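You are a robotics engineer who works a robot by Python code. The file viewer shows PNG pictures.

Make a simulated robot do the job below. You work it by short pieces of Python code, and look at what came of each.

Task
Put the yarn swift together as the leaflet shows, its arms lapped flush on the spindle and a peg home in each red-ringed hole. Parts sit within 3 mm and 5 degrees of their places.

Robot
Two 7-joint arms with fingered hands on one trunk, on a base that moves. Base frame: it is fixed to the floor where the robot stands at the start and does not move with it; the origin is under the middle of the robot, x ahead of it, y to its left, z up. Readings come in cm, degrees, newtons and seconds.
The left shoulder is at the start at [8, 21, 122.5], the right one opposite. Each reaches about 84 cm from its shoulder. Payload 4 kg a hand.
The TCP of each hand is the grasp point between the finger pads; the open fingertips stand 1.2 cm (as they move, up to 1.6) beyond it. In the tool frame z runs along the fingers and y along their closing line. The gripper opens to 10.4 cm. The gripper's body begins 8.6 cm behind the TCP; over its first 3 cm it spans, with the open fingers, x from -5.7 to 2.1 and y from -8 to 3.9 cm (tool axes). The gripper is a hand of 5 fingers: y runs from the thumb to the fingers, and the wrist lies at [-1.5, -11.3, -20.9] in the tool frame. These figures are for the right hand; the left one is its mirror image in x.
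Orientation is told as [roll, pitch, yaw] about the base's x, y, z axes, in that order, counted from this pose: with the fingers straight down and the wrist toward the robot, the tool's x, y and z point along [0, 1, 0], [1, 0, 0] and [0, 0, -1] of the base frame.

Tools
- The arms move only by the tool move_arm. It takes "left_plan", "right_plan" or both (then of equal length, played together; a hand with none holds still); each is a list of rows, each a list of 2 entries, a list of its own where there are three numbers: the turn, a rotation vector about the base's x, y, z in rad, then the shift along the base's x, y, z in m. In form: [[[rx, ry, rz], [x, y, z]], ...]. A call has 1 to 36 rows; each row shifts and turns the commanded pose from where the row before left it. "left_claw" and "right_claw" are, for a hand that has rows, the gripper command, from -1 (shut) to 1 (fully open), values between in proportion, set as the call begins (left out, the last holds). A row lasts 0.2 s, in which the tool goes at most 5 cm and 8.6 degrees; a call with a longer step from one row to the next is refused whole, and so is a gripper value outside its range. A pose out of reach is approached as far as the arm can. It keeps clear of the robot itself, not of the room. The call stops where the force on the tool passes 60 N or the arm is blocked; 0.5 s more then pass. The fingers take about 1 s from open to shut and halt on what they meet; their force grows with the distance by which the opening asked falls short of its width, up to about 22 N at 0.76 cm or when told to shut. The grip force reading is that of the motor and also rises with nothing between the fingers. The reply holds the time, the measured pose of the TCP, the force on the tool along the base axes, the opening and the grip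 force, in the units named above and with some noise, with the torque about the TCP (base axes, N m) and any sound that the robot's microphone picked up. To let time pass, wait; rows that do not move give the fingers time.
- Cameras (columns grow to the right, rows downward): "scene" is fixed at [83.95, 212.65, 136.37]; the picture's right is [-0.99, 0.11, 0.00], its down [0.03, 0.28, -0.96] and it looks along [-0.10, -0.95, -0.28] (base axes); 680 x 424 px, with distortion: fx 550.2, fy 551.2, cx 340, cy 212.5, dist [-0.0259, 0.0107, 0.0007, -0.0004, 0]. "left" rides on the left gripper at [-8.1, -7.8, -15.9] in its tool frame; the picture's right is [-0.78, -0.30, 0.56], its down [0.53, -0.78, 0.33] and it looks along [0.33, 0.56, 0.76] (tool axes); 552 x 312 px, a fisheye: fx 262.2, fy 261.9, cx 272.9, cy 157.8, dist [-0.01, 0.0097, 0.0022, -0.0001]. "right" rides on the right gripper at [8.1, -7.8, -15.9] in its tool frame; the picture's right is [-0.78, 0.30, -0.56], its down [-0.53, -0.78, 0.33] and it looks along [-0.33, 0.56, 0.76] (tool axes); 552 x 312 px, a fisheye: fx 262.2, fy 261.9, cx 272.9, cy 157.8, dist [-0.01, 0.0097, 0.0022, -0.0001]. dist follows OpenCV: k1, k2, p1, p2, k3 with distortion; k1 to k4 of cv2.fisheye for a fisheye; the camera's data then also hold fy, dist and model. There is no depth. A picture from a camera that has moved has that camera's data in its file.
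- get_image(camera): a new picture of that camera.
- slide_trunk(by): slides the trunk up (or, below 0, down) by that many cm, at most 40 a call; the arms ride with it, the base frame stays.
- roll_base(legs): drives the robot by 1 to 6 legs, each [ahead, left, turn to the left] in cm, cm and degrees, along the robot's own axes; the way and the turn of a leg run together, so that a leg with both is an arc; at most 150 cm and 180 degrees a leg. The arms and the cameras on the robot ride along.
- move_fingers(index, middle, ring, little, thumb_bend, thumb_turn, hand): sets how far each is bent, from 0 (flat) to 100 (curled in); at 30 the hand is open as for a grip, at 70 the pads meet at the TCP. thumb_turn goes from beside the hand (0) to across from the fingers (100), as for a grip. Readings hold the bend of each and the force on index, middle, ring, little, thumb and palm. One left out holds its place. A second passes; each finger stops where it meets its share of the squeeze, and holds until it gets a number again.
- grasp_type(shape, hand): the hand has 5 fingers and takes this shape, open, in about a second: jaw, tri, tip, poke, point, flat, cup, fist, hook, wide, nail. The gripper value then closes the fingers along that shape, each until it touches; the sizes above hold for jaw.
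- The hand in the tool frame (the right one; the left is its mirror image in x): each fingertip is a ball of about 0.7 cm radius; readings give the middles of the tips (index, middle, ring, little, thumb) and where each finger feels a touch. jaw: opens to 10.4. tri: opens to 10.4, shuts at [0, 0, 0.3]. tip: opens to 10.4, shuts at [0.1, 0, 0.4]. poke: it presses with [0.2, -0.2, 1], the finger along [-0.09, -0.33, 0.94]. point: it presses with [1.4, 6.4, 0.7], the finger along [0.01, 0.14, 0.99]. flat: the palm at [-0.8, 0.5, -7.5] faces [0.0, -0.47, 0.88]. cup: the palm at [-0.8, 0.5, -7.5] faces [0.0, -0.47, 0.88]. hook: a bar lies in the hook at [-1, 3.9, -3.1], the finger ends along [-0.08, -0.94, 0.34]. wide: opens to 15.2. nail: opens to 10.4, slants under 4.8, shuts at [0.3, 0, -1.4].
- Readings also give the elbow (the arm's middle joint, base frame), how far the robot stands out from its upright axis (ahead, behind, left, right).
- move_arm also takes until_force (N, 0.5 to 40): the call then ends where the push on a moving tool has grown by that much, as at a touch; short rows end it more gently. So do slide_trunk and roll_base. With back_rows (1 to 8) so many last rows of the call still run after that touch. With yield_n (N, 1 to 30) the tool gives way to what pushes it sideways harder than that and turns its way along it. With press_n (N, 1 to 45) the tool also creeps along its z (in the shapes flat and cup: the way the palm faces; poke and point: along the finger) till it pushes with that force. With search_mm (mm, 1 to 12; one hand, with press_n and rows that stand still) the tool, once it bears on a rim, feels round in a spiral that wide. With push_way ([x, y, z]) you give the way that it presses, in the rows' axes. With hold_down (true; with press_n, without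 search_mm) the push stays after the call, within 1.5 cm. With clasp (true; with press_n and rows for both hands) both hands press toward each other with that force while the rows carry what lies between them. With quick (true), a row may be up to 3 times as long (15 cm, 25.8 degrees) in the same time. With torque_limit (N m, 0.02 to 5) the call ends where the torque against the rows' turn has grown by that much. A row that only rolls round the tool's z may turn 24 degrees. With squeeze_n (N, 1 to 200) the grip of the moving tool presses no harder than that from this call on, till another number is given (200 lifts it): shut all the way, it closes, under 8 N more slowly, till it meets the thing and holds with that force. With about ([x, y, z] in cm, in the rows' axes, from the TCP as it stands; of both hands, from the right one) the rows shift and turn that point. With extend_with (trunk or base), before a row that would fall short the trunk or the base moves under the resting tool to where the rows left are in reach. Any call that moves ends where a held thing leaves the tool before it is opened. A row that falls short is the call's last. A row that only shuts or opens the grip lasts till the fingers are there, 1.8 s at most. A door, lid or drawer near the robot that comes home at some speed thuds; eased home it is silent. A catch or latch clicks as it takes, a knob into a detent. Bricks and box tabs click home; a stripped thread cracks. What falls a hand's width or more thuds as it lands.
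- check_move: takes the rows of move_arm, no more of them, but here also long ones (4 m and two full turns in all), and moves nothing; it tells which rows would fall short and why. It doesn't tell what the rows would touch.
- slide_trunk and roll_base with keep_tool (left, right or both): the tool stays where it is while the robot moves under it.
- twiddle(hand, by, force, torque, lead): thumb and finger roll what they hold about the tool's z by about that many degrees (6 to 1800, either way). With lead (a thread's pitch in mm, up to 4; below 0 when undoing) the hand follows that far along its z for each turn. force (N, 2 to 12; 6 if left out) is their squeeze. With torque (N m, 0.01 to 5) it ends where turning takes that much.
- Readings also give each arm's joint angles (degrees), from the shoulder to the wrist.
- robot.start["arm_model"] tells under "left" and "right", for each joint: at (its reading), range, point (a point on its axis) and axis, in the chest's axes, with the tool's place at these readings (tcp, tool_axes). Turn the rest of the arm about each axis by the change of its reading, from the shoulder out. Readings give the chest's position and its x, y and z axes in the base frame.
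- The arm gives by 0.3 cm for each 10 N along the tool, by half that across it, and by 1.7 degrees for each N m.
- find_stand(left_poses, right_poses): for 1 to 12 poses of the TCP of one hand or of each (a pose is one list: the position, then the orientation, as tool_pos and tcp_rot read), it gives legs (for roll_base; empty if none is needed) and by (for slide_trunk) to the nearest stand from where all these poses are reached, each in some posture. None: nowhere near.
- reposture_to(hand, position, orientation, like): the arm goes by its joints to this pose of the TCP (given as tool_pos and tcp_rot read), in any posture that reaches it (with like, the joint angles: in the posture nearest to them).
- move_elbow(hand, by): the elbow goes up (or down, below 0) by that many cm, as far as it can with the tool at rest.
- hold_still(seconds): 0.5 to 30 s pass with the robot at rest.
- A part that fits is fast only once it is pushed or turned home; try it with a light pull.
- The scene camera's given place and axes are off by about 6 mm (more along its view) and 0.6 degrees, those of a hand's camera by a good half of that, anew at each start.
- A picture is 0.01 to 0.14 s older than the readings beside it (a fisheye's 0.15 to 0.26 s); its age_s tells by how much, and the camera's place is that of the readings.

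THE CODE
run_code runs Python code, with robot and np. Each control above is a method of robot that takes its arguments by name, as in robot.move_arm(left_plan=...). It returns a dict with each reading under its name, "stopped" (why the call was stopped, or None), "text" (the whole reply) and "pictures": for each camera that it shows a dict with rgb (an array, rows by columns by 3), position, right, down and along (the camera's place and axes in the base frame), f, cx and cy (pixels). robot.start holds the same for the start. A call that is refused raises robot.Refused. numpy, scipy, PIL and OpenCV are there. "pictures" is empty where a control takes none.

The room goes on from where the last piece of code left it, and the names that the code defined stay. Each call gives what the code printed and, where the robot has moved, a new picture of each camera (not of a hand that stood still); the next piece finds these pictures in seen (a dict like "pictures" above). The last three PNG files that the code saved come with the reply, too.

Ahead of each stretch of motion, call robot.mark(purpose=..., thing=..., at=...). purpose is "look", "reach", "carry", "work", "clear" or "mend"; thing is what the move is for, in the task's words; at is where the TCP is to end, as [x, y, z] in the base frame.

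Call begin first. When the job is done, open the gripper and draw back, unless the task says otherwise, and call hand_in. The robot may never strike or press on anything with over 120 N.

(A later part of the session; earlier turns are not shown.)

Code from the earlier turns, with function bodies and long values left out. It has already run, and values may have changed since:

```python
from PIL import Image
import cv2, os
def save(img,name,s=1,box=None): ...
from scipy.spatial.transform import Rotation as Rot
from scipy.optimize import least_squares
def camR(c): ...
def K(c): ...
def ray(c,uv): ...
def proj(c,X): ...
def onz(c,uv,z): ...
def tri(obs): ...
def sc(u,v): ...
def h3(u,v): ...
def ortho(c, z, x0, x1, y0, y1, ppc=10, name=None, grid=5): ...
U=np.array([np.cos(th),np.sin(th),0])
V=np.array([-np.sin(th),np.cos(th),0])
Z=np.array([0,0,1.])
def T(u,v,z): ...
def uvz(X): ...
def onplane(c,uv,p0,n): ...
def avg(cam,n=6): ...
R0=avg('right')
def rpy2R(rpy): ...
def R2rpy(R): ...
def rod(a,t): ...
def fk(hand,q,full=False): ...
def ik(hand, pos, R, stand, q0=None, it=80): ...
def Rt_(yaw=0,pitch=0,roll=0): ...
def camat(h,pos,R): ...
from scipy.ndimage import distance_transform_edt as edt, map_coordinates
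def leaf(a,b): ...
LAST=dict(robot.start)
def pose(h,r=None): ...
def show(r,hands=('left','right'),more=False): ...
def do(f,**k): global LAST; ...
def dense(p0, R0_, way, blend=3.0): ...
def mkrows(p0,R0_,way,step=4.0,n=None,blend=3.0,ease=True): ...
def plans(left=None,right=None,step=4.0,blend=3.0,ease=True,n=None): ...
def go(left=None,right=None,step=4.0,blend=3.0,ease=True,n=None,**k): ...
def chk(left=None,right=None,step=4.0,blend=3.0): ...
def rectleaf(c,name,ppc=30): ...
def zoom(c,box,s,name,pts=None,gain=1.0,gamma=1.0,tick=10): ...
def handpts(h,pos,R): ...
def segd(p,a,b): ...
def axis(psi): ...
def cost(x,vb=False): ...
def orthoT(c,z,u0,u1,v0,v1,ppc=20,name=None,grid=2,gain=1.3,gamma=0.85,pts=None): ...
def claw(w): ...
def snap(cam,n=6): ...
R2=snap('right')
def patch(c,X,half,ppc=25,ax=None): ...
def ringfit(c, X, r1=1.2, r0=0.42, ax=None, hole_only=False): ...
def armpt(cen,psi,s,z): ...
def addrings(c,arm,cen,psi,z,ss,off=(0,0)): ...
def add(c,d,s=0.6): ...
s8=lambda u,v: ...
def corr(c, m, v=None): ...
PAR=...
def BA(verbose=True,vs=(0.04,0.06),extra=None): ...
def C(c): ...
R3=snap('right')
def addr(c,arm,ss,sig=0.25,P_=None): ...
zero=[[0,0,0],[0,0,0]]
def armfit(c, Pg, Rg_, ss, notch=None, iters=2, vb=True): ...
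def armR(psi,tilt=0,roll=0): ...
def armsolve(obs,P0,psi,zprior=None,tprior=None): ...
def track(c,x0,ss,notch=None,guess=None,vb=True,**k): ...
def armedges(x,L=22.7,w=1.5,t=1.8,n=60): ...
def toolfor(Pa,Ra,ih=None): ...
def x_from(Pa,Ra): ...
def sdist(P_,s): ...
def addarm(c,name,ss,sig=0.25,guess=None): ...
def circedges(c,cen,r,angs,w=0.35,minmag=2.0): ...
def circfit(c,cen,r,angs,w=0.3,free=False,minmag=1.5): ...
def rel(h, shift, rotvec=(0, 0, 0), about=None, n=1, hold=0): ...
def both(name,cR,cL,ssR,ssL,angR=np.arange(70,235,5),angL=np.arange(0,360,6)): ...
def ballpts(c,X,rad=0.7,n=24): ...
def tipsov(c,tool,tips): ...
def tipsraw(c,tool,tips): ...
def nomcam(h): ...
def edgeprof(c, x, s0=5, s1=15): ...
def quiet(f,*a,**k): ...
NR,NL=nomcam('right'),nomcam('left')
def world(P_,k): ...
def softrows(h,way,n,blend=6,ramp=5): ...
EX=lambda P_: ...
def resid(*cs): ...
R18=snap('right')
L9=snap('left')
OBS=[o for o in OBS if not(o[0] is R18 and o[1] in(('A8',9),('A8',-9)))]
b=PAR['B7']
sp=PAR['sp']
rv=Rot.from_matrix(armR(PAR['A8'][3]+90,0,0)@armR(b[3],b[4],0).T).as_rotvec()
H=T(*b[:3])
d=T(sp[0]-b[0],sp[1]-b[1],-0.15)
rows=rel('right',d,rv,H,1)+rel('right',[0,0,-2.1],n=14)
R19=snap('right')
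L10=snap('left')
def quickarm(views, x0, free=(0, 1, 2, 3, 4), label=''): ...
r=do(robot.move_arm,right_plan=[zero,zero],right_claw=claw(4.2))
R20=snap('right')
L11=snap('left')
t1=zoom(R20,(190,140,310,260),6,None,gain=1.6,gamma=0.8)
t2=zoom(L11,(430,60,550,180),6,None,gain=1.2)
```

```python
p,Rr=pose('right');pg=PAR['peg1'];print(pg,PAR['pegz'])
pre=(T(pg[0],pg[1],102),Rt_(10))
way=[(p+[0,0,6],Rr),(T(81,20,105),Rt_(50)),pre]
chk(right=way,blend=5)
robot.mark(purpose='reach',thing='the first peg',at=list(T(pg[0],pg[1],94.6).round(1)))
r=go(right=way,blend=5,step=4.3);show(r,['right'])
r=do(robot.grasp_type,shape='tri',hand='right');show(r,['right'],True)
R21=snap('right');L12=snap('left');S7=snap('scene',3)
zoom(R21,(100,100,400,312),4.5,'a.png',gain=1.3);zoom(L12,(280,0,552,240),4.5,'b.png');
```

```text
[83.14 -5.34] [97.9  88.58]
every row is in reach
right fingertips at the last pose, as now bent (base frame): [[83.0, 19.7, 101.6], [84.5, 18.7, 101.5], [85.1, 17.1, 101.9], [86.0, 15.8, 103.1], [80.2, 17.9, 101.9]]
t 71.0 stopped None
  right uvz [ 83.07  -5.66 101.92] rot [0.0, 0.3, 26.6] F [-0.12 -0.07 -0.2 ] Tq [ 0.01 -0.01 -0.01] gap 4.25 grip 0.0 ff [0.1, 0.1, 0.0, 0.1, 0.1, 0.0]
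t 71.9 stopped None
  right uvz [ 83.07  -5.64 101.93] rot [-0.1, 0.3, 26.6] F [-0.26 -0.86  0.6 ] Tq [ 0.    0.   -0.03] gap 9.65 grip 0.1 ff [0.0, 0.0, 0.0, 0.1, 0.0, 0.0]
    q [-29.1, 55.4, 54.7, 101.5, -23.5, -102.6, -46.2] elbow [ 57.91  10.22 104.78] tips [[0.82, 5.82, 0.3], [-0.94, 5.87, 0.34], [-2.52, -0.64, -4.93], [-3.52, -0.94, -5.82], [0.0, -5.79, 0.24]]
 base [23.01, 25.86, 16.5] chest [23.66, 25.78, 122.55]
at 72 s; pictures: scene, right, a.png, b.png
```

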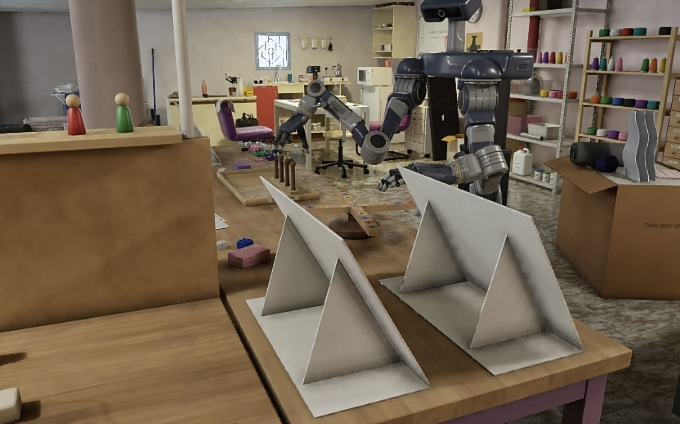

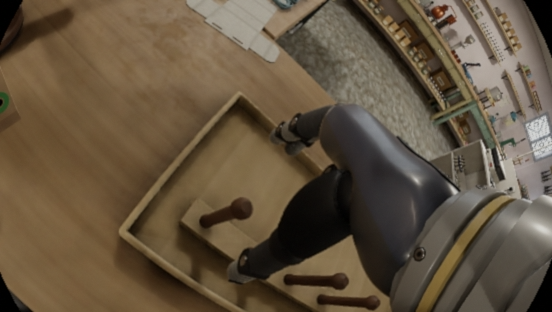

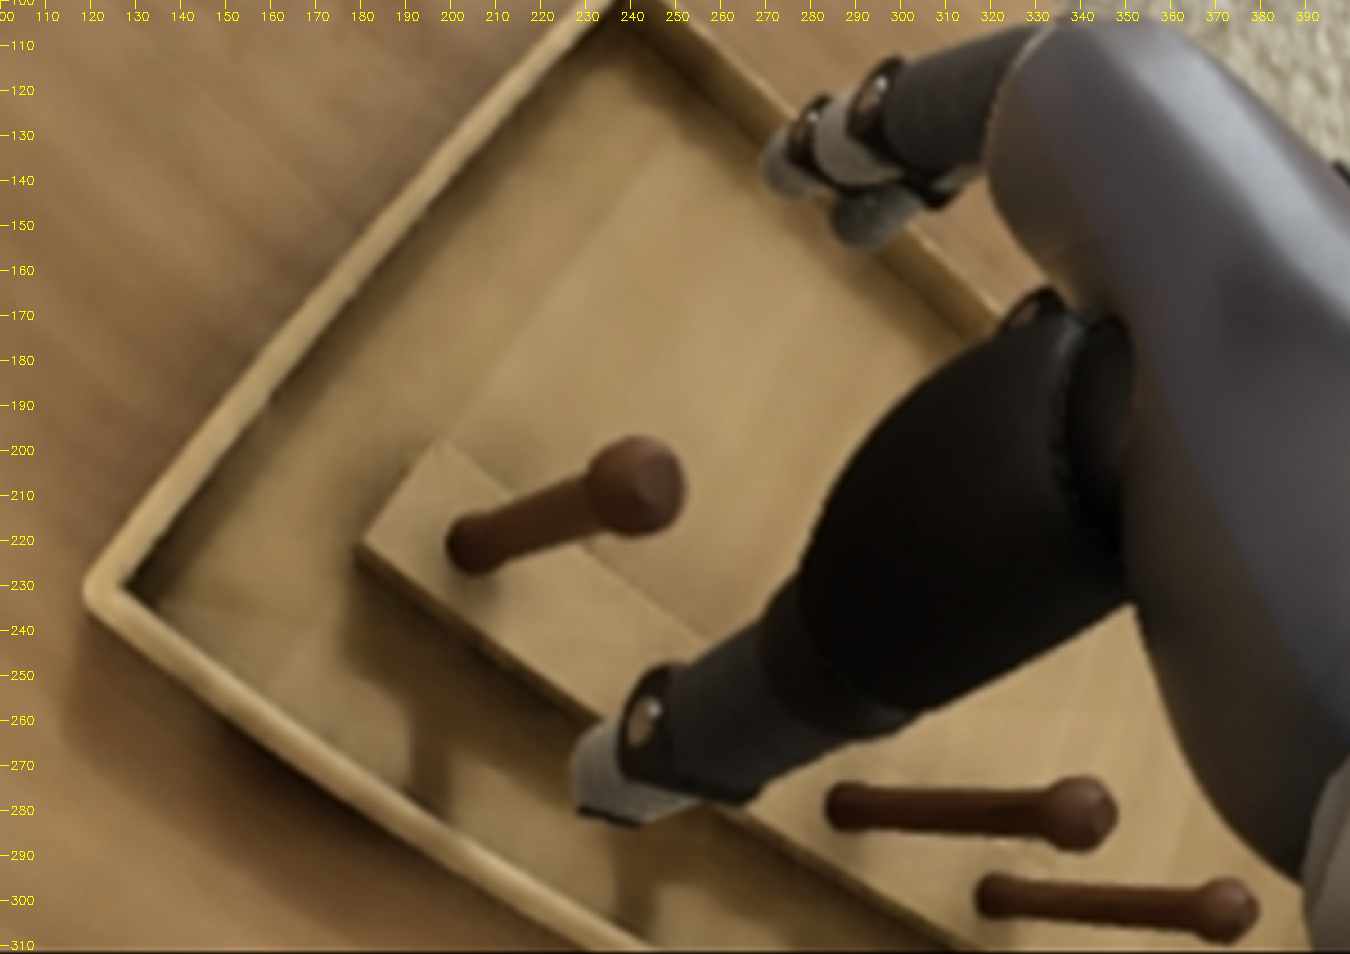

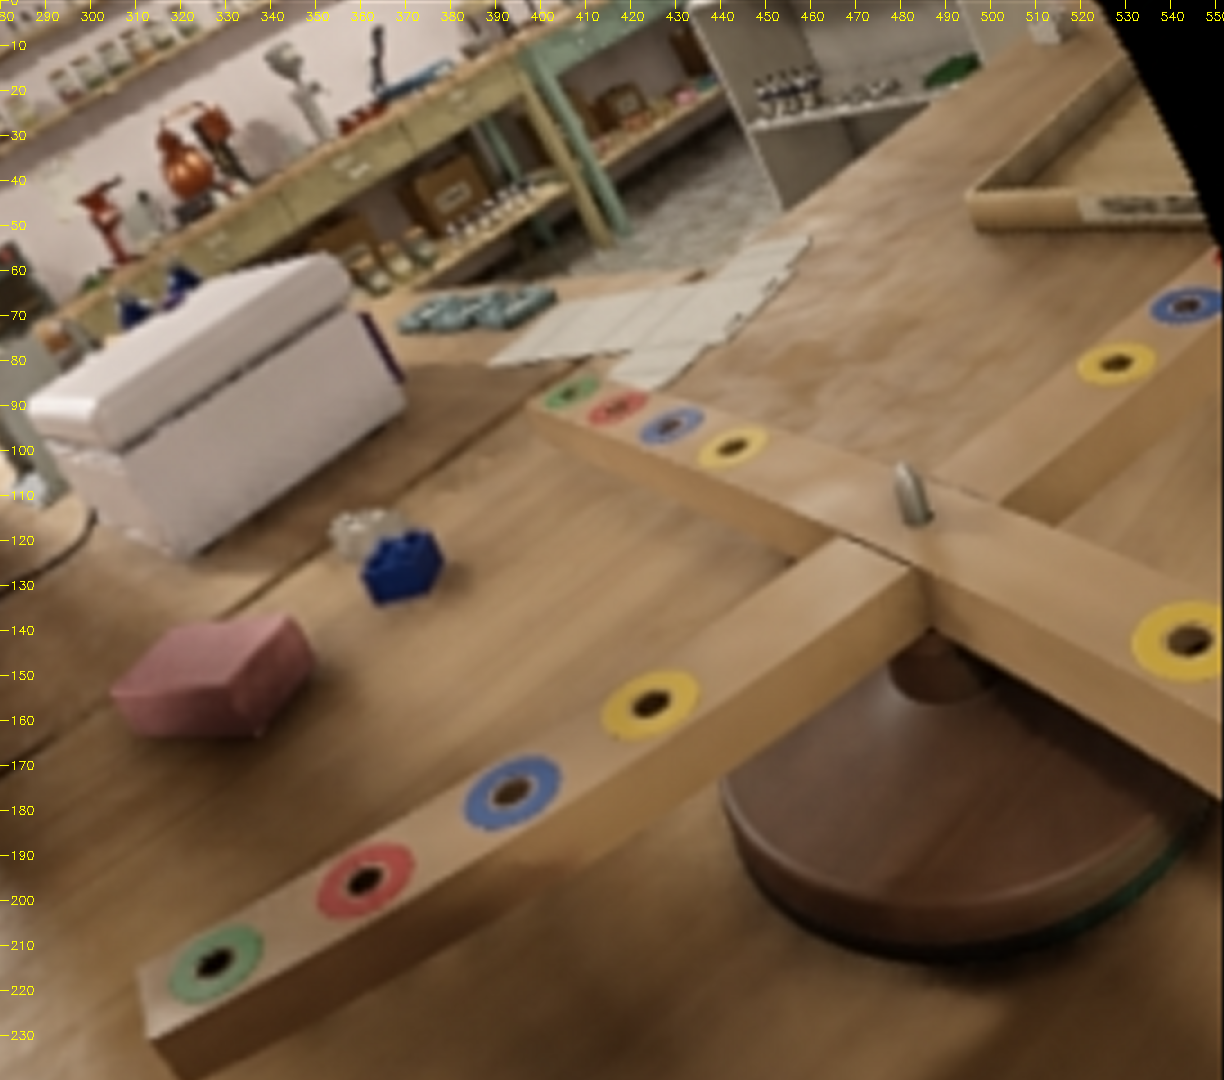

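```python
PROF=dict(rf=0.72,hf=0.45,rs=0.58,hs=0.9,rn=0.55,hn=8.2,rk=0.95,hk=9.35,rt=0.52,ht=10.3,rp=0.44,hp=-1.5)
def pegprof(Q,tenon):
    hs=[0,Q['hf'],Q['hs'],Q['hn'],Q['hk']-0.25,Q['hk'],Q['hk']+0.2,Q['ht']];rs=[Q['rf'],Q['rf'],Q['rs'],Q['rn'],Q['rk']-0.04,Q['rk'],Q['rk']-0.03,Q['rt']]
    if tenon: hs=[Q['hp'],Q['hp']+Q.get('hc',0.2),-0.001]+hs;rs=[Q['rp']-Q.get('rc',0.12),Q['rp'],Q['rp']]+rs
    H=[];Rr=[]
    for i in range(len(hs)-1):
        n=(40 if hs[i+1]-hs[i]>3 else 8);H+=list(np.linspace(hs[i],hs[i+1],n,endpoint=False));Rr+=list(np.linspace(rs[i],rs[i+1],n,endpoint=False))
    return np.array(H+[hs[-1]]),np.array(Rr+[rs[-1]])
def pegaxis(x): a=x[3]*np.pi/180*U+x[4]*np.pi/180*V+Z;return a/np.linalg.norm(a)
def pegsd(cc,uv,x,Q,tenon,geth=False):
    # x=(u,v,z of the shoulder, lean toward u, lean toward v in deg); angular signed distance in px
    a=pegaxis(x);o=cc['position']-T(*x[:3]);d=ray(cc,uv).reshape(-1,3);H,Rr=pegprof(Q,tenon)
    da=d@a;t=(H[None]-o@a)/da[:,None];W=o+t[...,None]*d[:,None,:]-H[None,:,None]*a
    rho=np.linalg.norm(W,axis=2)+1e-9;nrm=W/rho[...,None]
    # distance of the ray from the disc's rim, across the line of sight
    nd=np.einsum('ijk,ik->ij',nrm,d);sc=1/np.sqrt(1+(nd/da[:,None])**2)
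    s=(rho-Rr[None])*sc/np.abs(t)*cc['f'];i=s.argmin(1);v=s[np.arange(len(s)),i]
    return (v,H[i]) if geth else v
def pegout(cc,x,Q,tenon):
    a=pegaxis(x);H,Rr=pegprof(Q,tenon);e1=np.cross(a,V);e1/=np.linalg.norm(e1);e2=np.cross(a,e1);t=np.linspace(0,2*np.pi,40,endpoint=False)
    k=8;rings=[proj(cc,T(*x[:3])+h*a+r*(np.cos(t)[:,None]*e1+np.sin(t)[:,None]*e2)) for h,r in zip(H,Rr)]
    lo=np.floor(np.min(rings,(0,1)))-3;hi=np.ceil(np.max(rings,(0,1)))+3;m=np.zeros((int((hi[1]-lo[1])*k),int((hi[0]-lo[0])*k)),np.uint8)
    for i in range(len(rings)-1): cv2.fillConvexPoly(m,cv2.convexHull(np.round((np.r_[rings[i],rings[i+1]]-lo)*k).astype(np.int32)),1)
    ct=max(cv2.findContours(m,cv2.RETR_EXTERNAL,cv2.CHAIN_APPROX_NONE)[0],key=len)[:,0,:]/k+lo
    tg=np.roll(ct,-6,0)-np.roll(ct,6,0);n=np.c_[-tg[:,1],tg[:,0]];n/=np.linalg.norm(n,axis=1)[:,None]
    ct,n=ct[::8],n[::8]
    if np.mean(pegsd(cc,ct+n,x,Q,tenon)-pegsd(cc,ct-n,x,Q,tenon))<0:n=-n
    return ct,n
def pegedges(c,x,Q,tenon,w=2.5,hr=None,ok=None,minmag=4,ch=1):
    cc=C(c);ct,n=pegout(cc,x,Q,tenon);_,h=pegsd(cc,ct,x,Q,tenon,True);g=c['rgb'][...,ch].astype(np.float32)
    s=np.arange(-w-1,w+1.01,0.1);out=[]
    for p_,n_,h_ in zip(ct,n,h):
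        if hr and not any(a<=h_<=b for a,b in hr): continue
        if ok and not ok(p_): continue
        q=p_+s[:,None]*n_
        if q.min()<0 or q[:,0].max()>g.shape[1]-1 or q[:,1].max()>g.shape[0]-1: continue
        pr=map_coordinates(g,[q[:,1],q[:,0]],order=1);gr=(pr[14:]-pr[:-14])/1.4;ss=s[7:-7];i=gr.argmax()
        if 1<i<len(gr)-2 and gr[i]>minmag:
            m=(np.abs(ss-ss[i])<0.9)&(gr>0.6*gr[i]);out.append(p_+np.average(ss[m],weights=gr[m]-0.6*gr[i])*n_)
    return np.array(out)
def pegfit(views,x0,free=(0,1,3,4),tenon=False,Q=None,qfree=(),prior=None,ws=(3,1.5,1.2),vb=True):
    x=np.array(x0,float);Q=dict(Q or PROF);free=list(free)
    for w in ws:
        E=[(C(c),pegedges(c,x,Q,tenon,w,**k)) for c,k in views]
        def f(y):
            z=x.copy();z[free]=y[:len(free)];q=dict(Q);q.update(zip(qfree,y[len(free):]))
            out=[pegsd(cc,e,z,q,tenon)/0.3 for cc,e in E if len(e)>1]+[np.array([(q[k]-Q[k])/0.3 for k in qfree])]
            if prior is not None: out.append(prior(z))
            return np.concatenate(out)
        o=least_squares(f,np.r_[x[free],[Q[k] for k in qfree]],loss='cauchy',diff_step=1e-4,x_scale=1);x[free]=o.x[:len(free)];Q.update(zip(qfree,o.x[len(free):]))
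    if vb: print('peg',x,'n',[len(e) for _,e in E],'mad px',(0.3*np.median(np.abs(o.fun))).round(2),{k:round(float(Q[k]),2) for k in qfree})
    return x,Q,E
def pegshow(c,x,Q,tenon,E=None,s=8,pad=14,size=None,**k):
    ct,_=pegout(C(c),x,Q,tenon);m=(ct.min(0)+ct.max(0))/2;hw=(size or (np.ptp(ct,axis=0).max()+2*pad))/2
    box=(m[0]-hw,m[1]-hw,m[0]+hw,m[1]+hw);return zoom(c,box,640/(2*hw),None,ct[::2],**{'gain':1.3,'gamma':0.8,**k})[:639,:639]
x3=[*PAR['peg3'],88.6,0,0]
x3,Q,E=pegfit([(R3,{}),(R2,{}),(R21,{})],x3,free=(0,1,2),qfree=('rf','hf','rs','rn','hn','rk','hk','rt','ht'))
x4,Q4,E=pegfit([(R3,{}),(R2,{}),(R21,{}),(R0,{})],[*PAR['peg4'],88.6,0,0],free=(0,1,2),Q=Q,qfree=('rf','hf','rs','rn','hn','rk','hk','rt','ht'))
x1,_,E=pegfit([(R21,{})],[*PAR['peg1'],x3[2],0,0],free=(0,1),Q=Q)
Image.fromarray(np.vstack([np.hstack([pegshow(R3,x3,Q,False),pegshow(R3,x4,Q4,False)]),np.hstack([pegshow(R21,x1,Q,False),pegshow(R21,x3,Q,False)])])).save('a.png')
p,Rr=pose('right');print('peg1 in tool',Rr.T@(T(*x1[:3])-p))
```

```text
peg [ 83.33 -19.28  88.26   0.     0.  ] n [192, 67, 145] mad px 0.16 {'rf': 0.84, 'hf': 0.54, 'rs': 0.68, 'rn': 0.69, 'hn': 8.23, 'rk': 1.01, 'hk': 9.61, 'rt': 0.43, 'ht': 10.36}
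peg [ 83.43 -26.27  88.34   0.     0.  ] n [162, 97, 129, 63] mad px 0.16 {'rf': 0.83, 'hf': 0.48, 'rs': 0.67, 'rn': 0.69, 'hn': 8.13, 'rk': 1.0, 'hk': 9.57, 'rt': 0.38, 'ht': 10.31}
peg [83.08 -5.29 88.26  0.    0.  ] n [126] mad px 0.26 {}
peg1 in tool [ 0.36  0.14 13.67]
at 72 s; pictures: a.png
```

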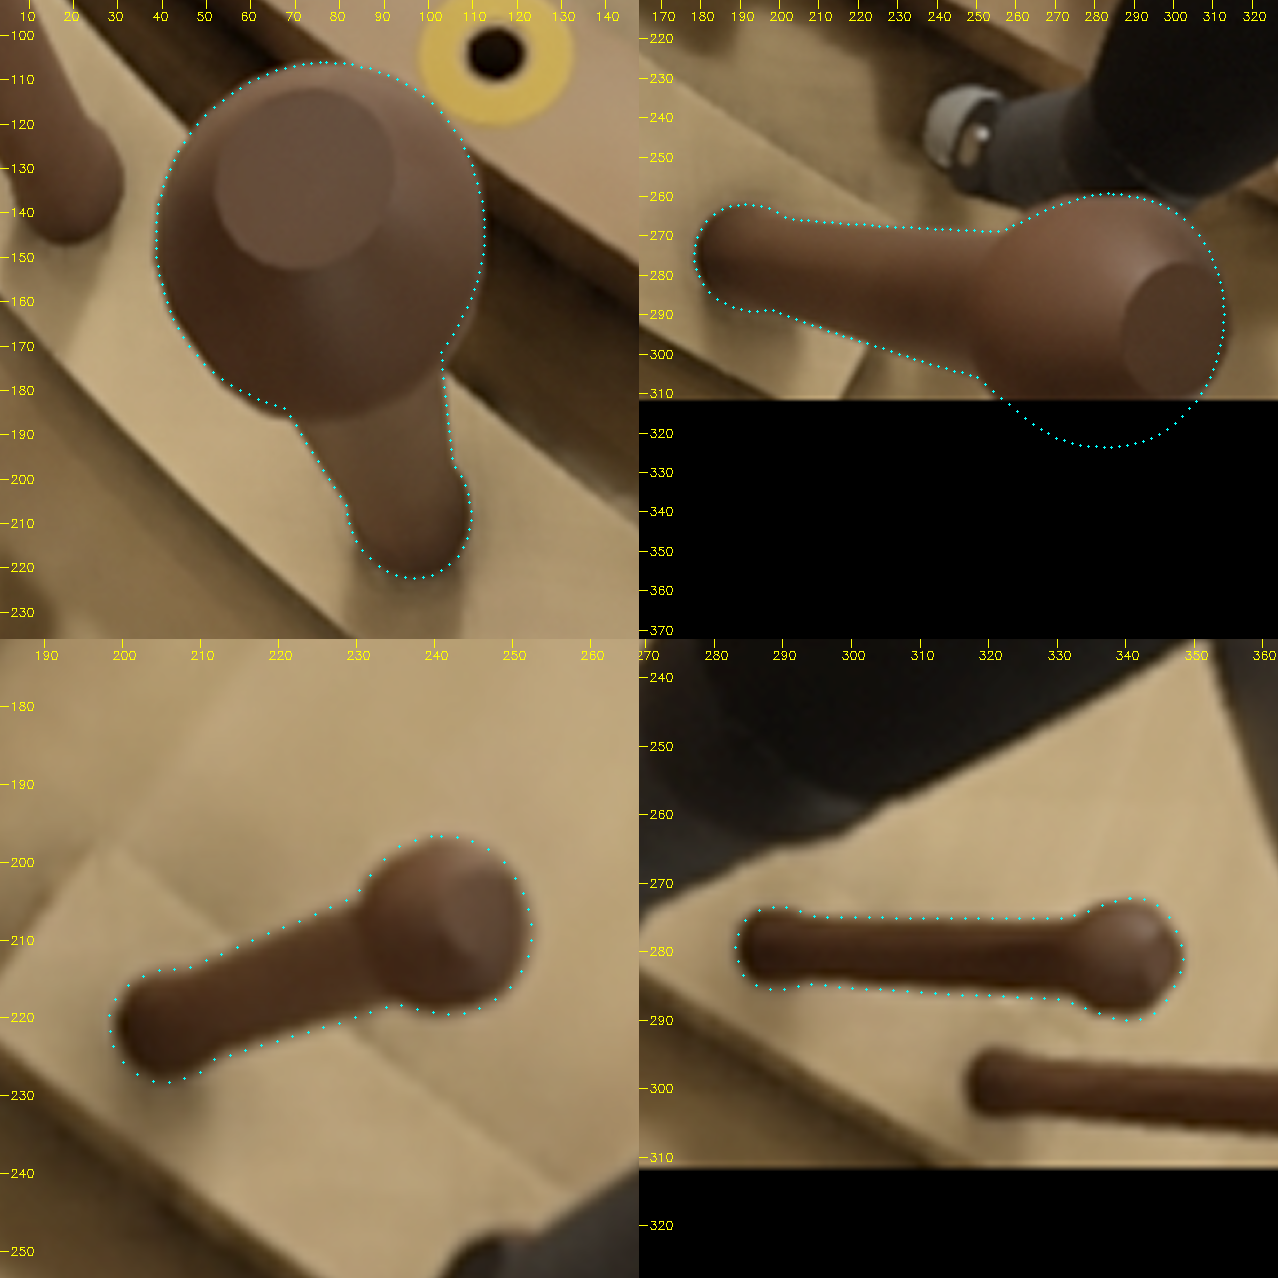

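```python
PROF.update({k:float((Q[k]+Q4[k])/2) for k in Q});PROF['rt']=0.48
p,Rr=pose('right');d=T(*x1[:3])-p;d=d-Rr[:,1]*0.2;d[2]=94.1-p[2];print(uvz(d))
way=[(p+d*[1,1,0.25],Rr),(p+d,Rr)]
r=go(right=way,step=2.2,right_claw=claw(4.0));show(r,['right'],True)
r=do(robot.move_arm,right_plan=[zero],right_claw=-1,squeeze_n=11);show(r,['right'],True)
R22=snap('right')
zoom(R22,(170,110,370,290),5,'a.png',gain=1.6,gamma=0.8);
```

```text
[-0.19  0.31 -7.83]
t 73.8 stopped None
  right uvz [83.02 -5.17 94.07] rot [0.0, 0.3, 26.7] F [ 1.21 -0.15 -0.6 ] Tq [ 0.    0.01 -0.02] gap 3.75 grip 0.0 ff [0.0, 0.0, 0.0, 0.0, 0.1, 0.0]
    q [-34.7, 44.5, 62.7, 99.9, -15.6, -91.4, -45.4] elbow [ 53.64  10.17 100.44] tips [[0.95, 2.36, 0.31], [-0.92, 2.43, 0.26], [-2.5, -0.65, -5.59], [-3.59, -0.82, -6.28], [0.0, -2.37, 0.19]]
 base [23.01, 25.86, 16.5] chest [23.65, 25.78, 122.6]
t 75.7 stopped None
  right uvz [83.01 -5.19 94.11] rot [-0.1, 0.3, 26.7] F [ 0.55 -0.27 -0.8 ] Tq [ 0.    0.   -0.01] gap 0.76 grip 6.7 ff [0.0, 0.2, 0.0, 0.0, 0.0, 0.1]
    q [-34.7, 44.5, 62.6, 99.9, -15.6, -91.4, -45.4] elbow [ 53.64  10.17 100.44] tips [[0.95, 0.49, 0.4], [-0.9, 1.22, 0.38], [-2.54, -0.7, -5.49], [-3.54, -0.83, -6.19], [0.0, -1.42, 0.36]]
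 base [23.01, 25.86, 16.5] chest [23.65, 25.78, 122.6]
at 76 s; pictures: scene, right, a.png
```

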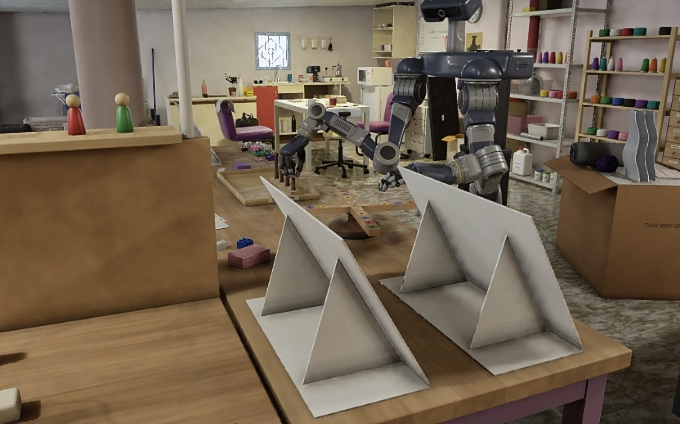

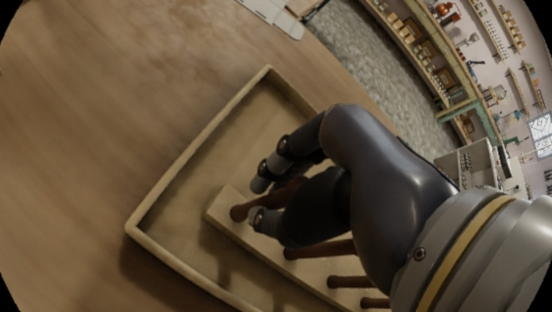

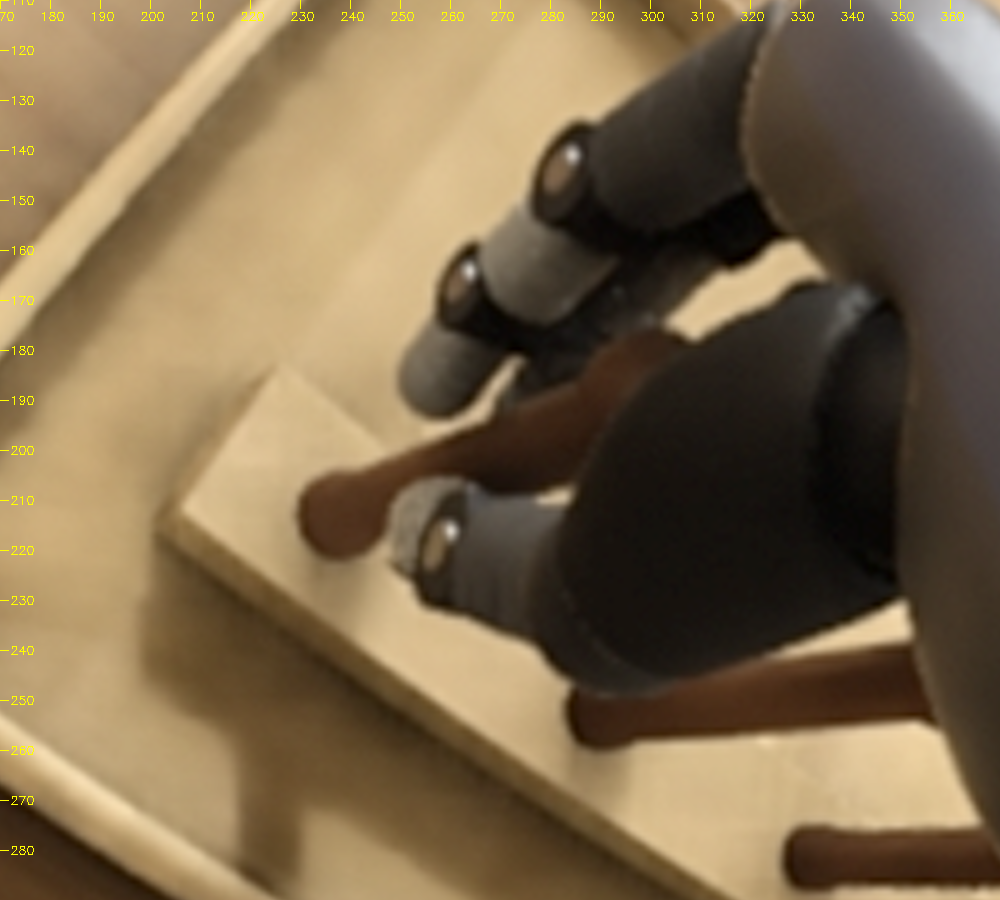

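```python
okR=lambda q: not(q[0]>245 and q[1]>204) and q[0]<272
x1b,_,E=pegfit([(R22,dict(ok=okR,hr=[(-2,6)]))],x1,free=(0,1))
p,Rr=pose('right');print('peg1 in tool',Rr.T@(T(*x1b[:3])-p), Rr.T@(T(*x1b[:2],93.75)-p))
cc=C(R22);print('cam in tool',Rr.T@(cc['position']-p))
tips=[LAST['right_fingertips'][i] for i in(0,1,4)]
zoom(R22,(210,150,320,250),9,'a.png',np.r_[tipsov(R22,R22['tool'],tips),pegout(cc,x1b,PROF,False)[0][::2]],gain=1.8,gamma=0.8);
print(LAST['text'])
```

```text
peg [83.07 -5.36 88.26  0.    0.  ] n [63] mad px 0.09 {}
peg1 in tool [-0.16  0.06  5.85] [-0.17  0.03  0.36]
cam in tool [  7.95  -8.11 -15.94]
t: 75.7
left_tool_pos: [55.74, 82.94, 101.23]
left_tcp_rot: [-5.9, -37.9, 4.1]
left_ft_force: [0.0, 0.0, -0.2]
left_mean force: [-0.08, 0.06, -0.06]
left_torque: [0.02, 0.01, -0.01]
left_finger_gap: 10.36
left_finger_force: 0.0
left_shape: jaw
left_bend: [30.0, 30.0, 30.0, 30.0, 30.0, 97.0]
left_finger forces: [0.0, 0.1, 0.1, 0.0, 0.0, 0.1]
left_fingertips: [[-0.63, 5.86, 0.28], [1.05, 5.9, 0.4], [2.83, 6.0, 0.0], [4.33, 5.67, -1.94], [0.03, -5.87, 0.18]]
left_joint angles: [70.7, 28.0, -14.2, 90.1, 75.7, -81.4, -54.0]
left_elbow: [24.97, 60.28, 95.56]
right_tool_pos: [81.07, 18.6, 94.11]
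right_tcp_rot: [-0.1, 0.3, 26.7]
right_ft_force: [0.6, -0.1, -0.8]
right_mean force: [0.18, -0.25, 0.12]
right_torque: [0.0, 0.0, -0.01]
right_finger_gap: 0.76
right_finger_force: 6.7
right_shape: tri
right_bend: [70.0, 66.0, 95.0, 96.0, 65.0, 100.0]
right_finger forces: [0.0, 0.2, 0.0, 0.0, 0.0, 0.1]
right_fingertips: [[0.95, 0.49, 0.4], [-0.9, 1.22, 0.38], [-2.54, -0.7, -5.49], [-3.54, -0.83, -6.19], [0.0, -1.42, 0.36]]
right_joint angles: [-34.7, 44.5, 62.6, 99.9, -15.6, -91.4, -45.4]
right_elbow: [48.54, 24.98, 100.44]
right joints allow a turn about the tool's z of: [200.0, -140.0]
trunk travel left (down, up): [-60.2, 23.8]
robot x, y, heading: [23.01, 25.86, 16.5]
stands out: [58.7, 27.0, 59.5, 31.8]
chest position: [23.65, 25.78, 122.6]
chest axes: [[0.9583, 0.2857, -0.0022], [-0.2857, 0.9583, -0.001], [0.0018, 0.0016, 1.0]]
at 76 s; pictures: a.png
```

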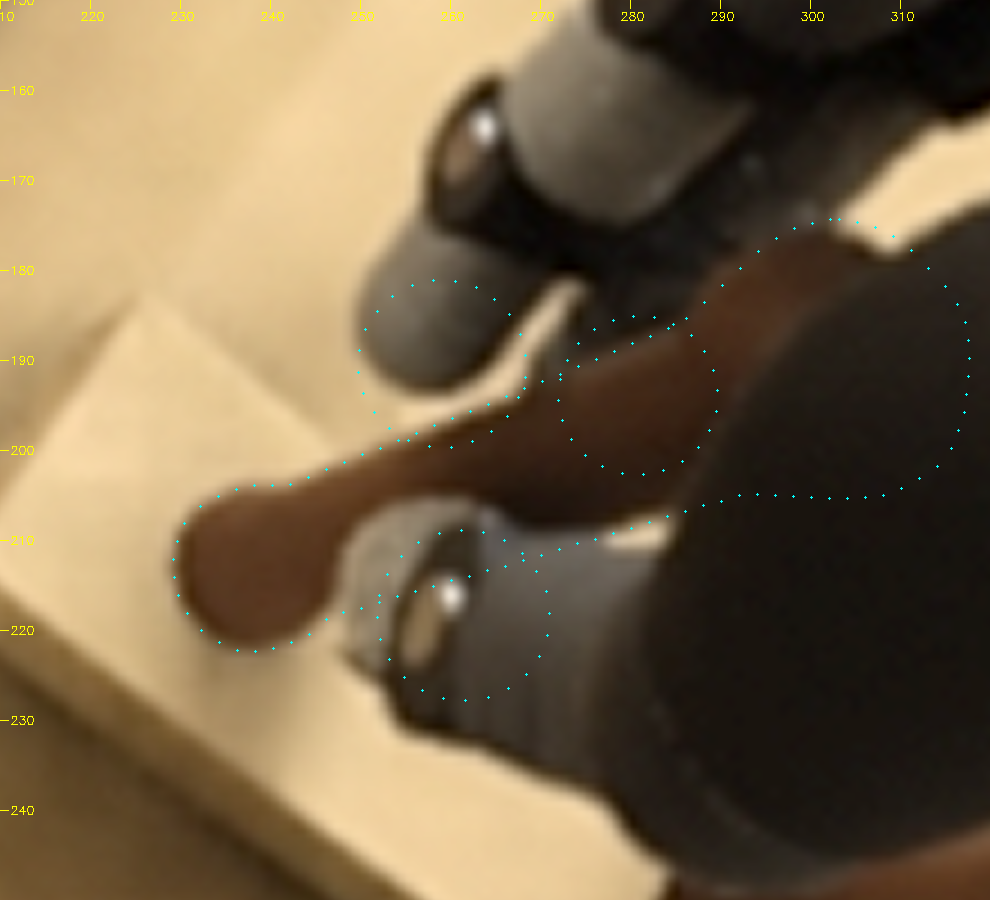

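```python
r=do(robot.hold_still,seconds=0.5);show(r,['right'],True)
```

```text
t 76.2 stopped None
  right uvz [83.01 -5.19 94.09] rot [-0.1, 0.4, 26.5] F [ 0.2   0.67 -0.3 ] Tq [-0.01  0.02  0.  ] gap 0.62 grip 10.7 ff [2.8, 8.5, 0.1, 0.0, 8.2, 0.0]
    q [-34.7, 44.5, 62.7, 99.9, -15.6, -91.4, -45.4] elbow [ 53.64  10.17 100.44] tips [[0.78, 0.36, 0.18], [-0.77, 1.13, 0.4], [-2.5, -0.74, -5.87], [-3.61, -0.84, -6.48], [0.17, -1.13, 0.24]]
 base [23.01, 25.86, 16.5] chest [23.66, 25.77, 122.6]
at 76 s; pictures: scene
```

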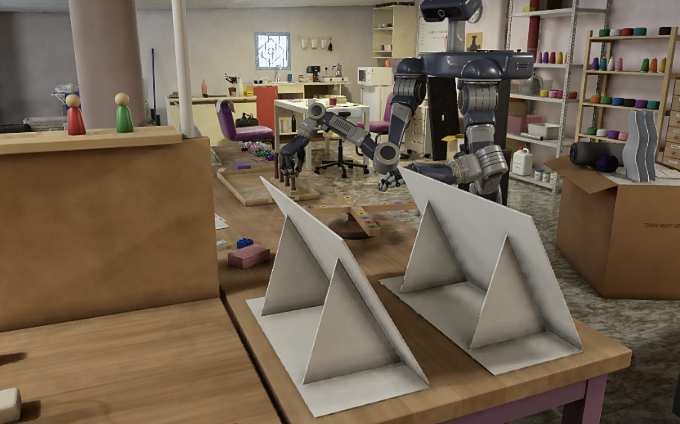

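```python
p,Rr=pose('right');d=-0.36*Rr[:,0]-0.1*Rr[:,1];d[2]=0
robot.mark(purpose='mend',thing='the first peg, gripped off centre',at=list((p+d).round(1)))
r=do(robot.move_arm,right_plan=[zero]+rel('right',d,n=2),right_claw=claw(2.2));show(r,['right'],True)
r=do(robot.move_arm,right_plan=[zero]*6,right_claw=-1,squeeze_n=11);show(r,['right'],True)
if r['right_finger forces'][4]<5: r=do(robot.hold_still,seconds=0.5);show(r,['right'],True)
R23=snap('right')
x1b,_,E=pegfit([(R23,dict(ok=okR,hr=[(-2,6)]))],x1,free=(0,1))
p,Rr=pose('right');print('peg1 in tool',Rr.T@(T(*x1b[:3])-p), Rr.T@(T(*x1b[:2],93.75)-p))
zoom(R23,(210,150,320,250),9,'a.png',pegout(C(R23),x1b,PROF,False)[0][::2],gain=1.8,gamma=0.8);
```

```text
t 77.9 stopped None
  right uvz [82.92 -5.45 94.05] rot [0.0, 0.4, 26.7] F [ 0.52 -0.36 -0.7 ] Tq [ 0.02 -0.01  0.01] gap 1.99 grip 0.0 ff [0.0, 0.0, 0.0, 0.1, 0.0, 0.0]
    q [-34.0, 44.5, 62.7, 99.8, -15.3, -91.6, -45.9] elbow [ 53.51   9.7  100.39] tips [[0.92, 1.79, 0.42], [-0.75, 1.97, 0.42], [-2.36, -0.8, -5.6], [-3.58, -0.8, -6.13], [0.03, -1.96, 0.33]]
 base [23.01, 25.86, 16.5] chest [23.65, 25.77, 122.6]
t 80.3 stopped None
  right uvz [82.93 -5.45 94.04] rot [-0.2, 0.3, 26.5] F [ 0.02 -0.63 -0.2 ] Tq [ 0.03 -0.01 -0.02] gap 0.55 grip 10.9 ff [6.3, 7.5, 0.1, 0.0, 10.2, 0.1]
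    q [-34.0, 44.5, 62.7, 99.9, -15.2, -91.5, -45.9] elbow [ 53.32   9.99 100.43] tips [[0.94, 0.91, 0.37], [-0.81, 0.95, 0.42], [-2.49, -0.59, -6.51], [-3.67, -0.63, -7.02], [-0.01, -0.91, 0.27]]
 base [23.01, 25.86, 16.5] chest [23.66, 25.78, 122.6]
peg [83.19 -5.38 88.26  0.    0.  ] n [57] mad px 0.11 {}
peg1 in tool [0.04 0.3  5.78] [0.02 0.27 0.29]
at 80 s; pictures: scene, right, a.png
```

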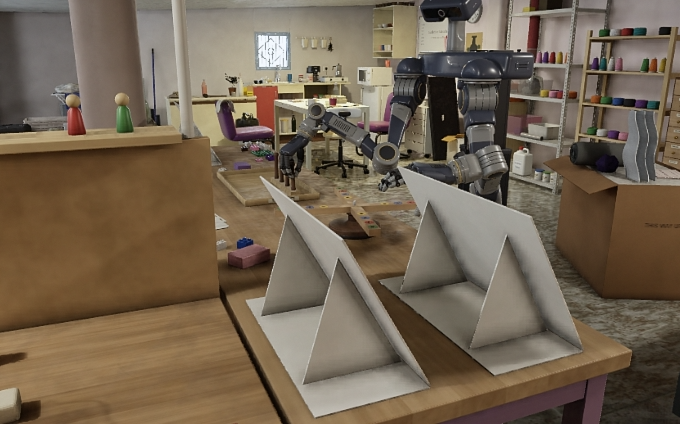

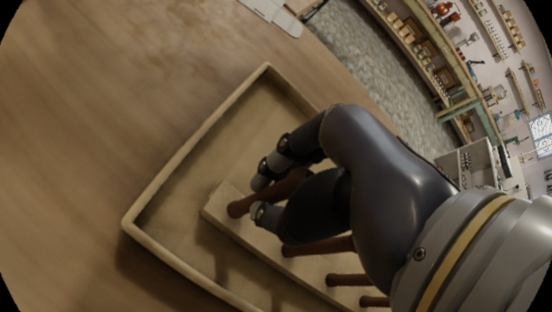

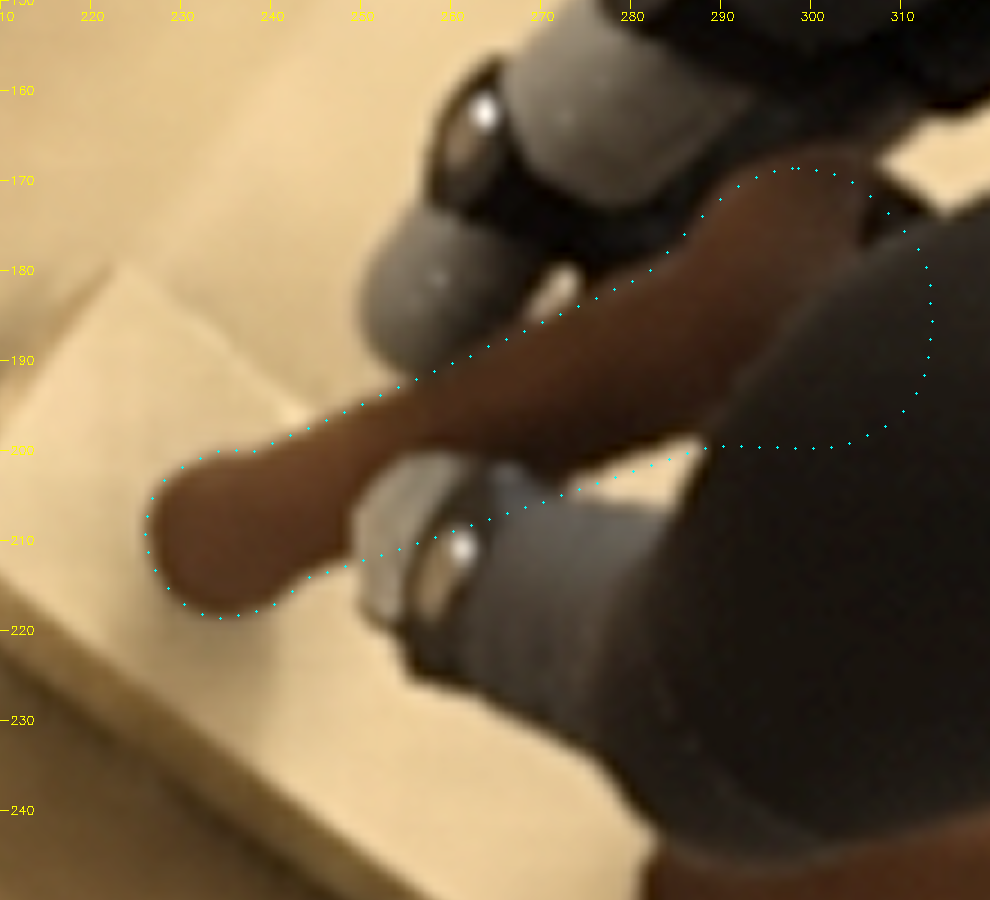

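```python
A_nom={'right':camR(NR),'left':camR(NL)}
def toolof(c):
    # tool pose that goes with the picture's own camera pose (uncorrected mount)
    A=camR(c);Rr=A.T@np.linalg.inv(A_nom[c['cam']].T);Uq,_,Vq=np.linalg.svd(Rr);Rr=Uq@Vq
    return c['position']-Rr@np.array([8.1 if c['cam']=='right' else -8.1,-7.8,-15.9]),Rr
def pegintool(c,x):
    p,Rr=toolof(c);s=Rr.T@(T(*x[:3])-p);a=Rr.T@pegaxis(x);return s,a
x1c,_,E=pegfit([(R23,dict(ok=okR))],x1b,free=(0,1,3,4),prior=lambda z:z[3:]/1.5)
s,a=pegintool(R23,x1c);print(s,a,'at grip',s+a*(0.35-s[2])/a[2]);GRIPXY=(s+a*(0.35-s[2])/a[2])[:2]
s,a=pegintool(R22,pegfit([(R22,dict(ok=okR,hr=[(-2,6)]))],x1,free=(0,1))[0]);print('first try',s)
robot.mark(purpose='carry',thing='the first peg',at=list(T(75.8,23.65,99.6).round(1)))
r=do(robot.move_arm,right_plan=rel('right',[0,0,0.6],n=2)+rel('right',[0,0,2.4],n=5),until_force=7);show(r,['right'],True)
R24=snap('right');S8=snap('scene',4)
t1=zoom(R24,(210,150,320,250),7,None,gain=1.8,gamma=0.8);t2=zoom(S8,(265,130,315,200),10,None,gain=1.4)
Image.fromarray(np.hstack([t1,t2])).save('a.png')
```

```text
peg [83.18 -5.38 88.26  0.54 -0.04] n [61] mad px 0.1 {}
[0.07 0.26 5.71] [-0.  0. -1.] at grip [0.06 0.28 0.35]
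peg [83.07 -5.36 88.26  0.    0.  ] n [63] mad px 0.09 {}
first try [-0.33  0.07  5.68]
t 82.1 stopped None
  right uvz [82.98 -5.53 97.12] rot [0.0, 0.4, 26.6] F [-0.78 -0.18 -0.4 ] Tq [ 0.03  0.02 -0.02] gap 0.53 grip 10.7 ff [6.1, 7.2, 0.0, 0.0, 9.9, 0.0]
    q [-32.3, 48.7, 60.3, 100.9, -18.6, -95.8, -46.5] elbow [ 55.08  10.17 101.87] tips [[0.94, 0.91, 0.37], [-0.81, 0.95, 0.42], [-2.49, -0.4, -6.51], [-3.67, -0.63, -7.02], [-0.01, -0.91, 0.27]]
 base [23.01, 25.86, 16.5] chest [23.56, 25.78, 122.75]
at 82 s; pictures: scene, right, a.png
```

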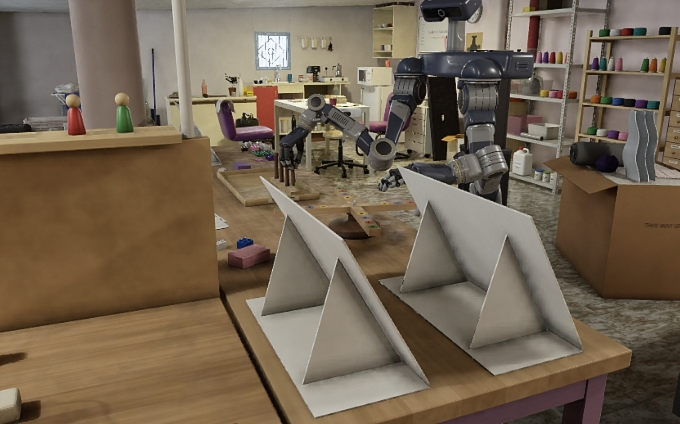

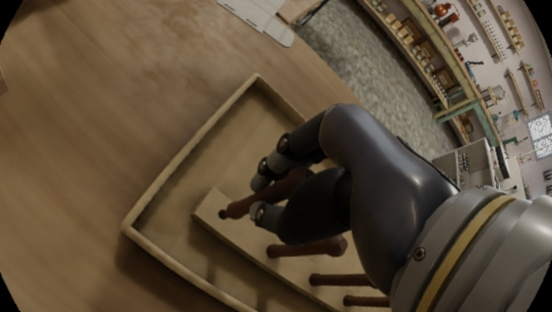

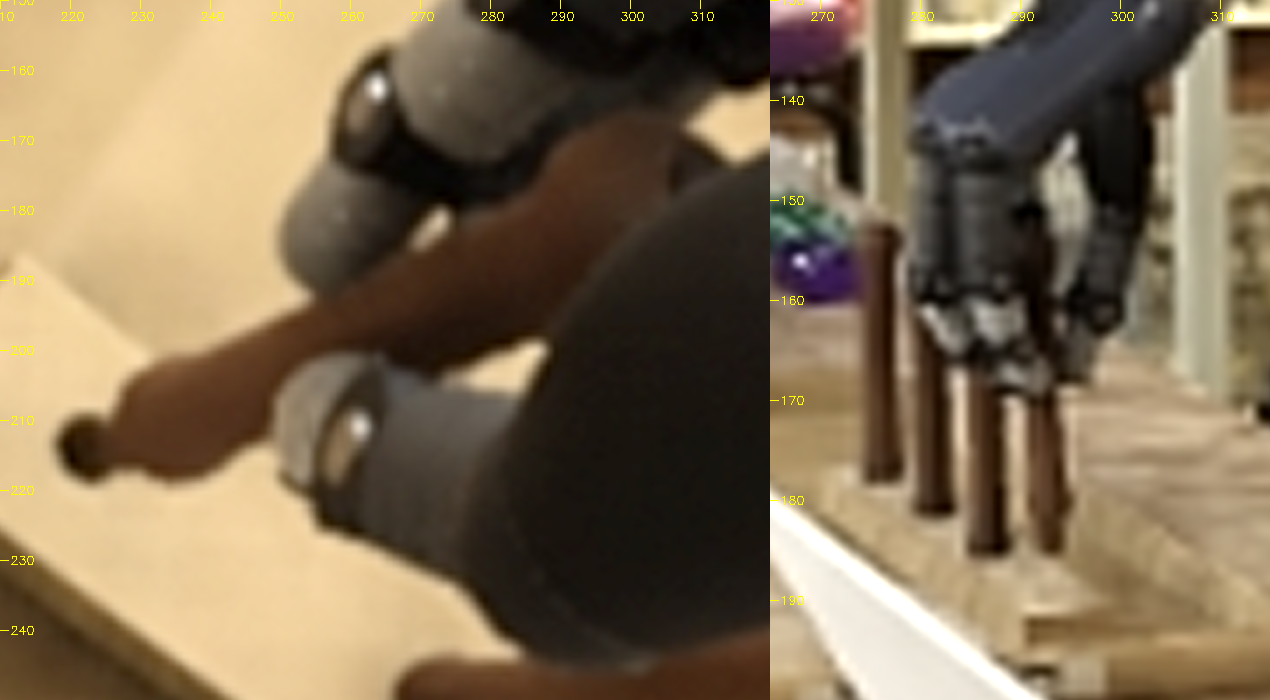

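```python
sp=PAR['sp']
xA=quickarm([(L12,{21:None,17:None,13:None,9:None,-9:None})],[78.84,40.33,93.87,-10.5,0],label='A')
xB=quickarm([(L12,{-21:(406.7,87.3),-17:(417.3,90.7),-13:(429.3,94.7),-9:(442.7,99.3)})],[xA[0],xA[1],xA[2],80,0],free=(3,),label='B')
xq,Qt,E=pegfit([(R24,dict(ok=lambda q:okR(q) and q[0]>225))],x1c+[0,0,3.05,0,0],free=(0,1,3,4),tenon=True,prior=lambda z:(z[3:]-x1c[3:])/1.0)
PEGIN=pegintool(R24,xq);print(PEGIN)
def hole(psi,s=17,z=None,cen=None):
    cen=PAR['sp'][:2] if cen is None else cen
    return armpt(cen,psi,sdist(PAR,s),93.87 if z is None else z)
def pegtool(Hs,yaw,pin=None):
    # tool pose that stands the peg upright with its shoulder at Hs
    s,a=pin or PEGIN;Rt=Rt_(yaw);aw=Rt@a;Rt=Rot.from_rotvec(np.cross(aw,Z)).as_matrix()@Rt
    return (Hs-Rt@s,Rt)
H1=hole(xA[3],-17);print(uvz(H1))
hov=pegtool(H1+[0,0,2.6],20);p,Rr=pose('right')
way=[(p+T(-1,3,5.5),Rr),(hov[0]+T(1,-4,1.5),hov[1]),hov]
r=go(right=way,blend=5,step=4);show(r,['right'],True)
R25=snap('right');S9=snap('scene',4)
t1=zoom(R25,(190,150,300,250),7,None,gain=1.6,gamma=0.8);t2=zoom(S9,(325,150,385,220),10,None,gain=1.4)
Image.fromarray(np.hstack([t1,t2])).save('a.png')
```

```text
A [ 78.76  40.11  93.79 -11.    -0.03] rms 0.08
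B [78.76 40.11 93.79 78.99  0.  ] rms 0.48
peg [83.18 -5.43 91.31  1.42 -0.07] n [56] mad px 0.11 {}
(array([0.05, 0.21, 5.7 ]), array([-0.01,  0.02, -1.  ]))
[75.61 23.7  93.87]
t 84.8 stopped None
  right uvz [ 75.4   23.46 102.12] rot [-0.6, -1.1, 36.3] F [-0.19  0.06  0.3 ] Tq [-0.01  0.01  0.03] gap 0.52 grip 11.2 ff [6.1, 7.2, 0.0, 0.0, 9.9, 0.0]
    q [-71.7, 48.7, 45.0, 103.3, -36.3, -94.7, -11.9] elbow [ 43.21  17.8  101.89] tips [[0.94, 0.91, 0.37], [-0.81, 0.95, 0.42], [-2.49, -0.4, -6.51], [-3.67, -0.63, -7.02], [-0.01, -0.91, 0.27]]
 base [23.01, 25.86, 16.5] chest [23.38, 25.9, 122.74]
at 85 s; pictures: scene, right, a.png
```

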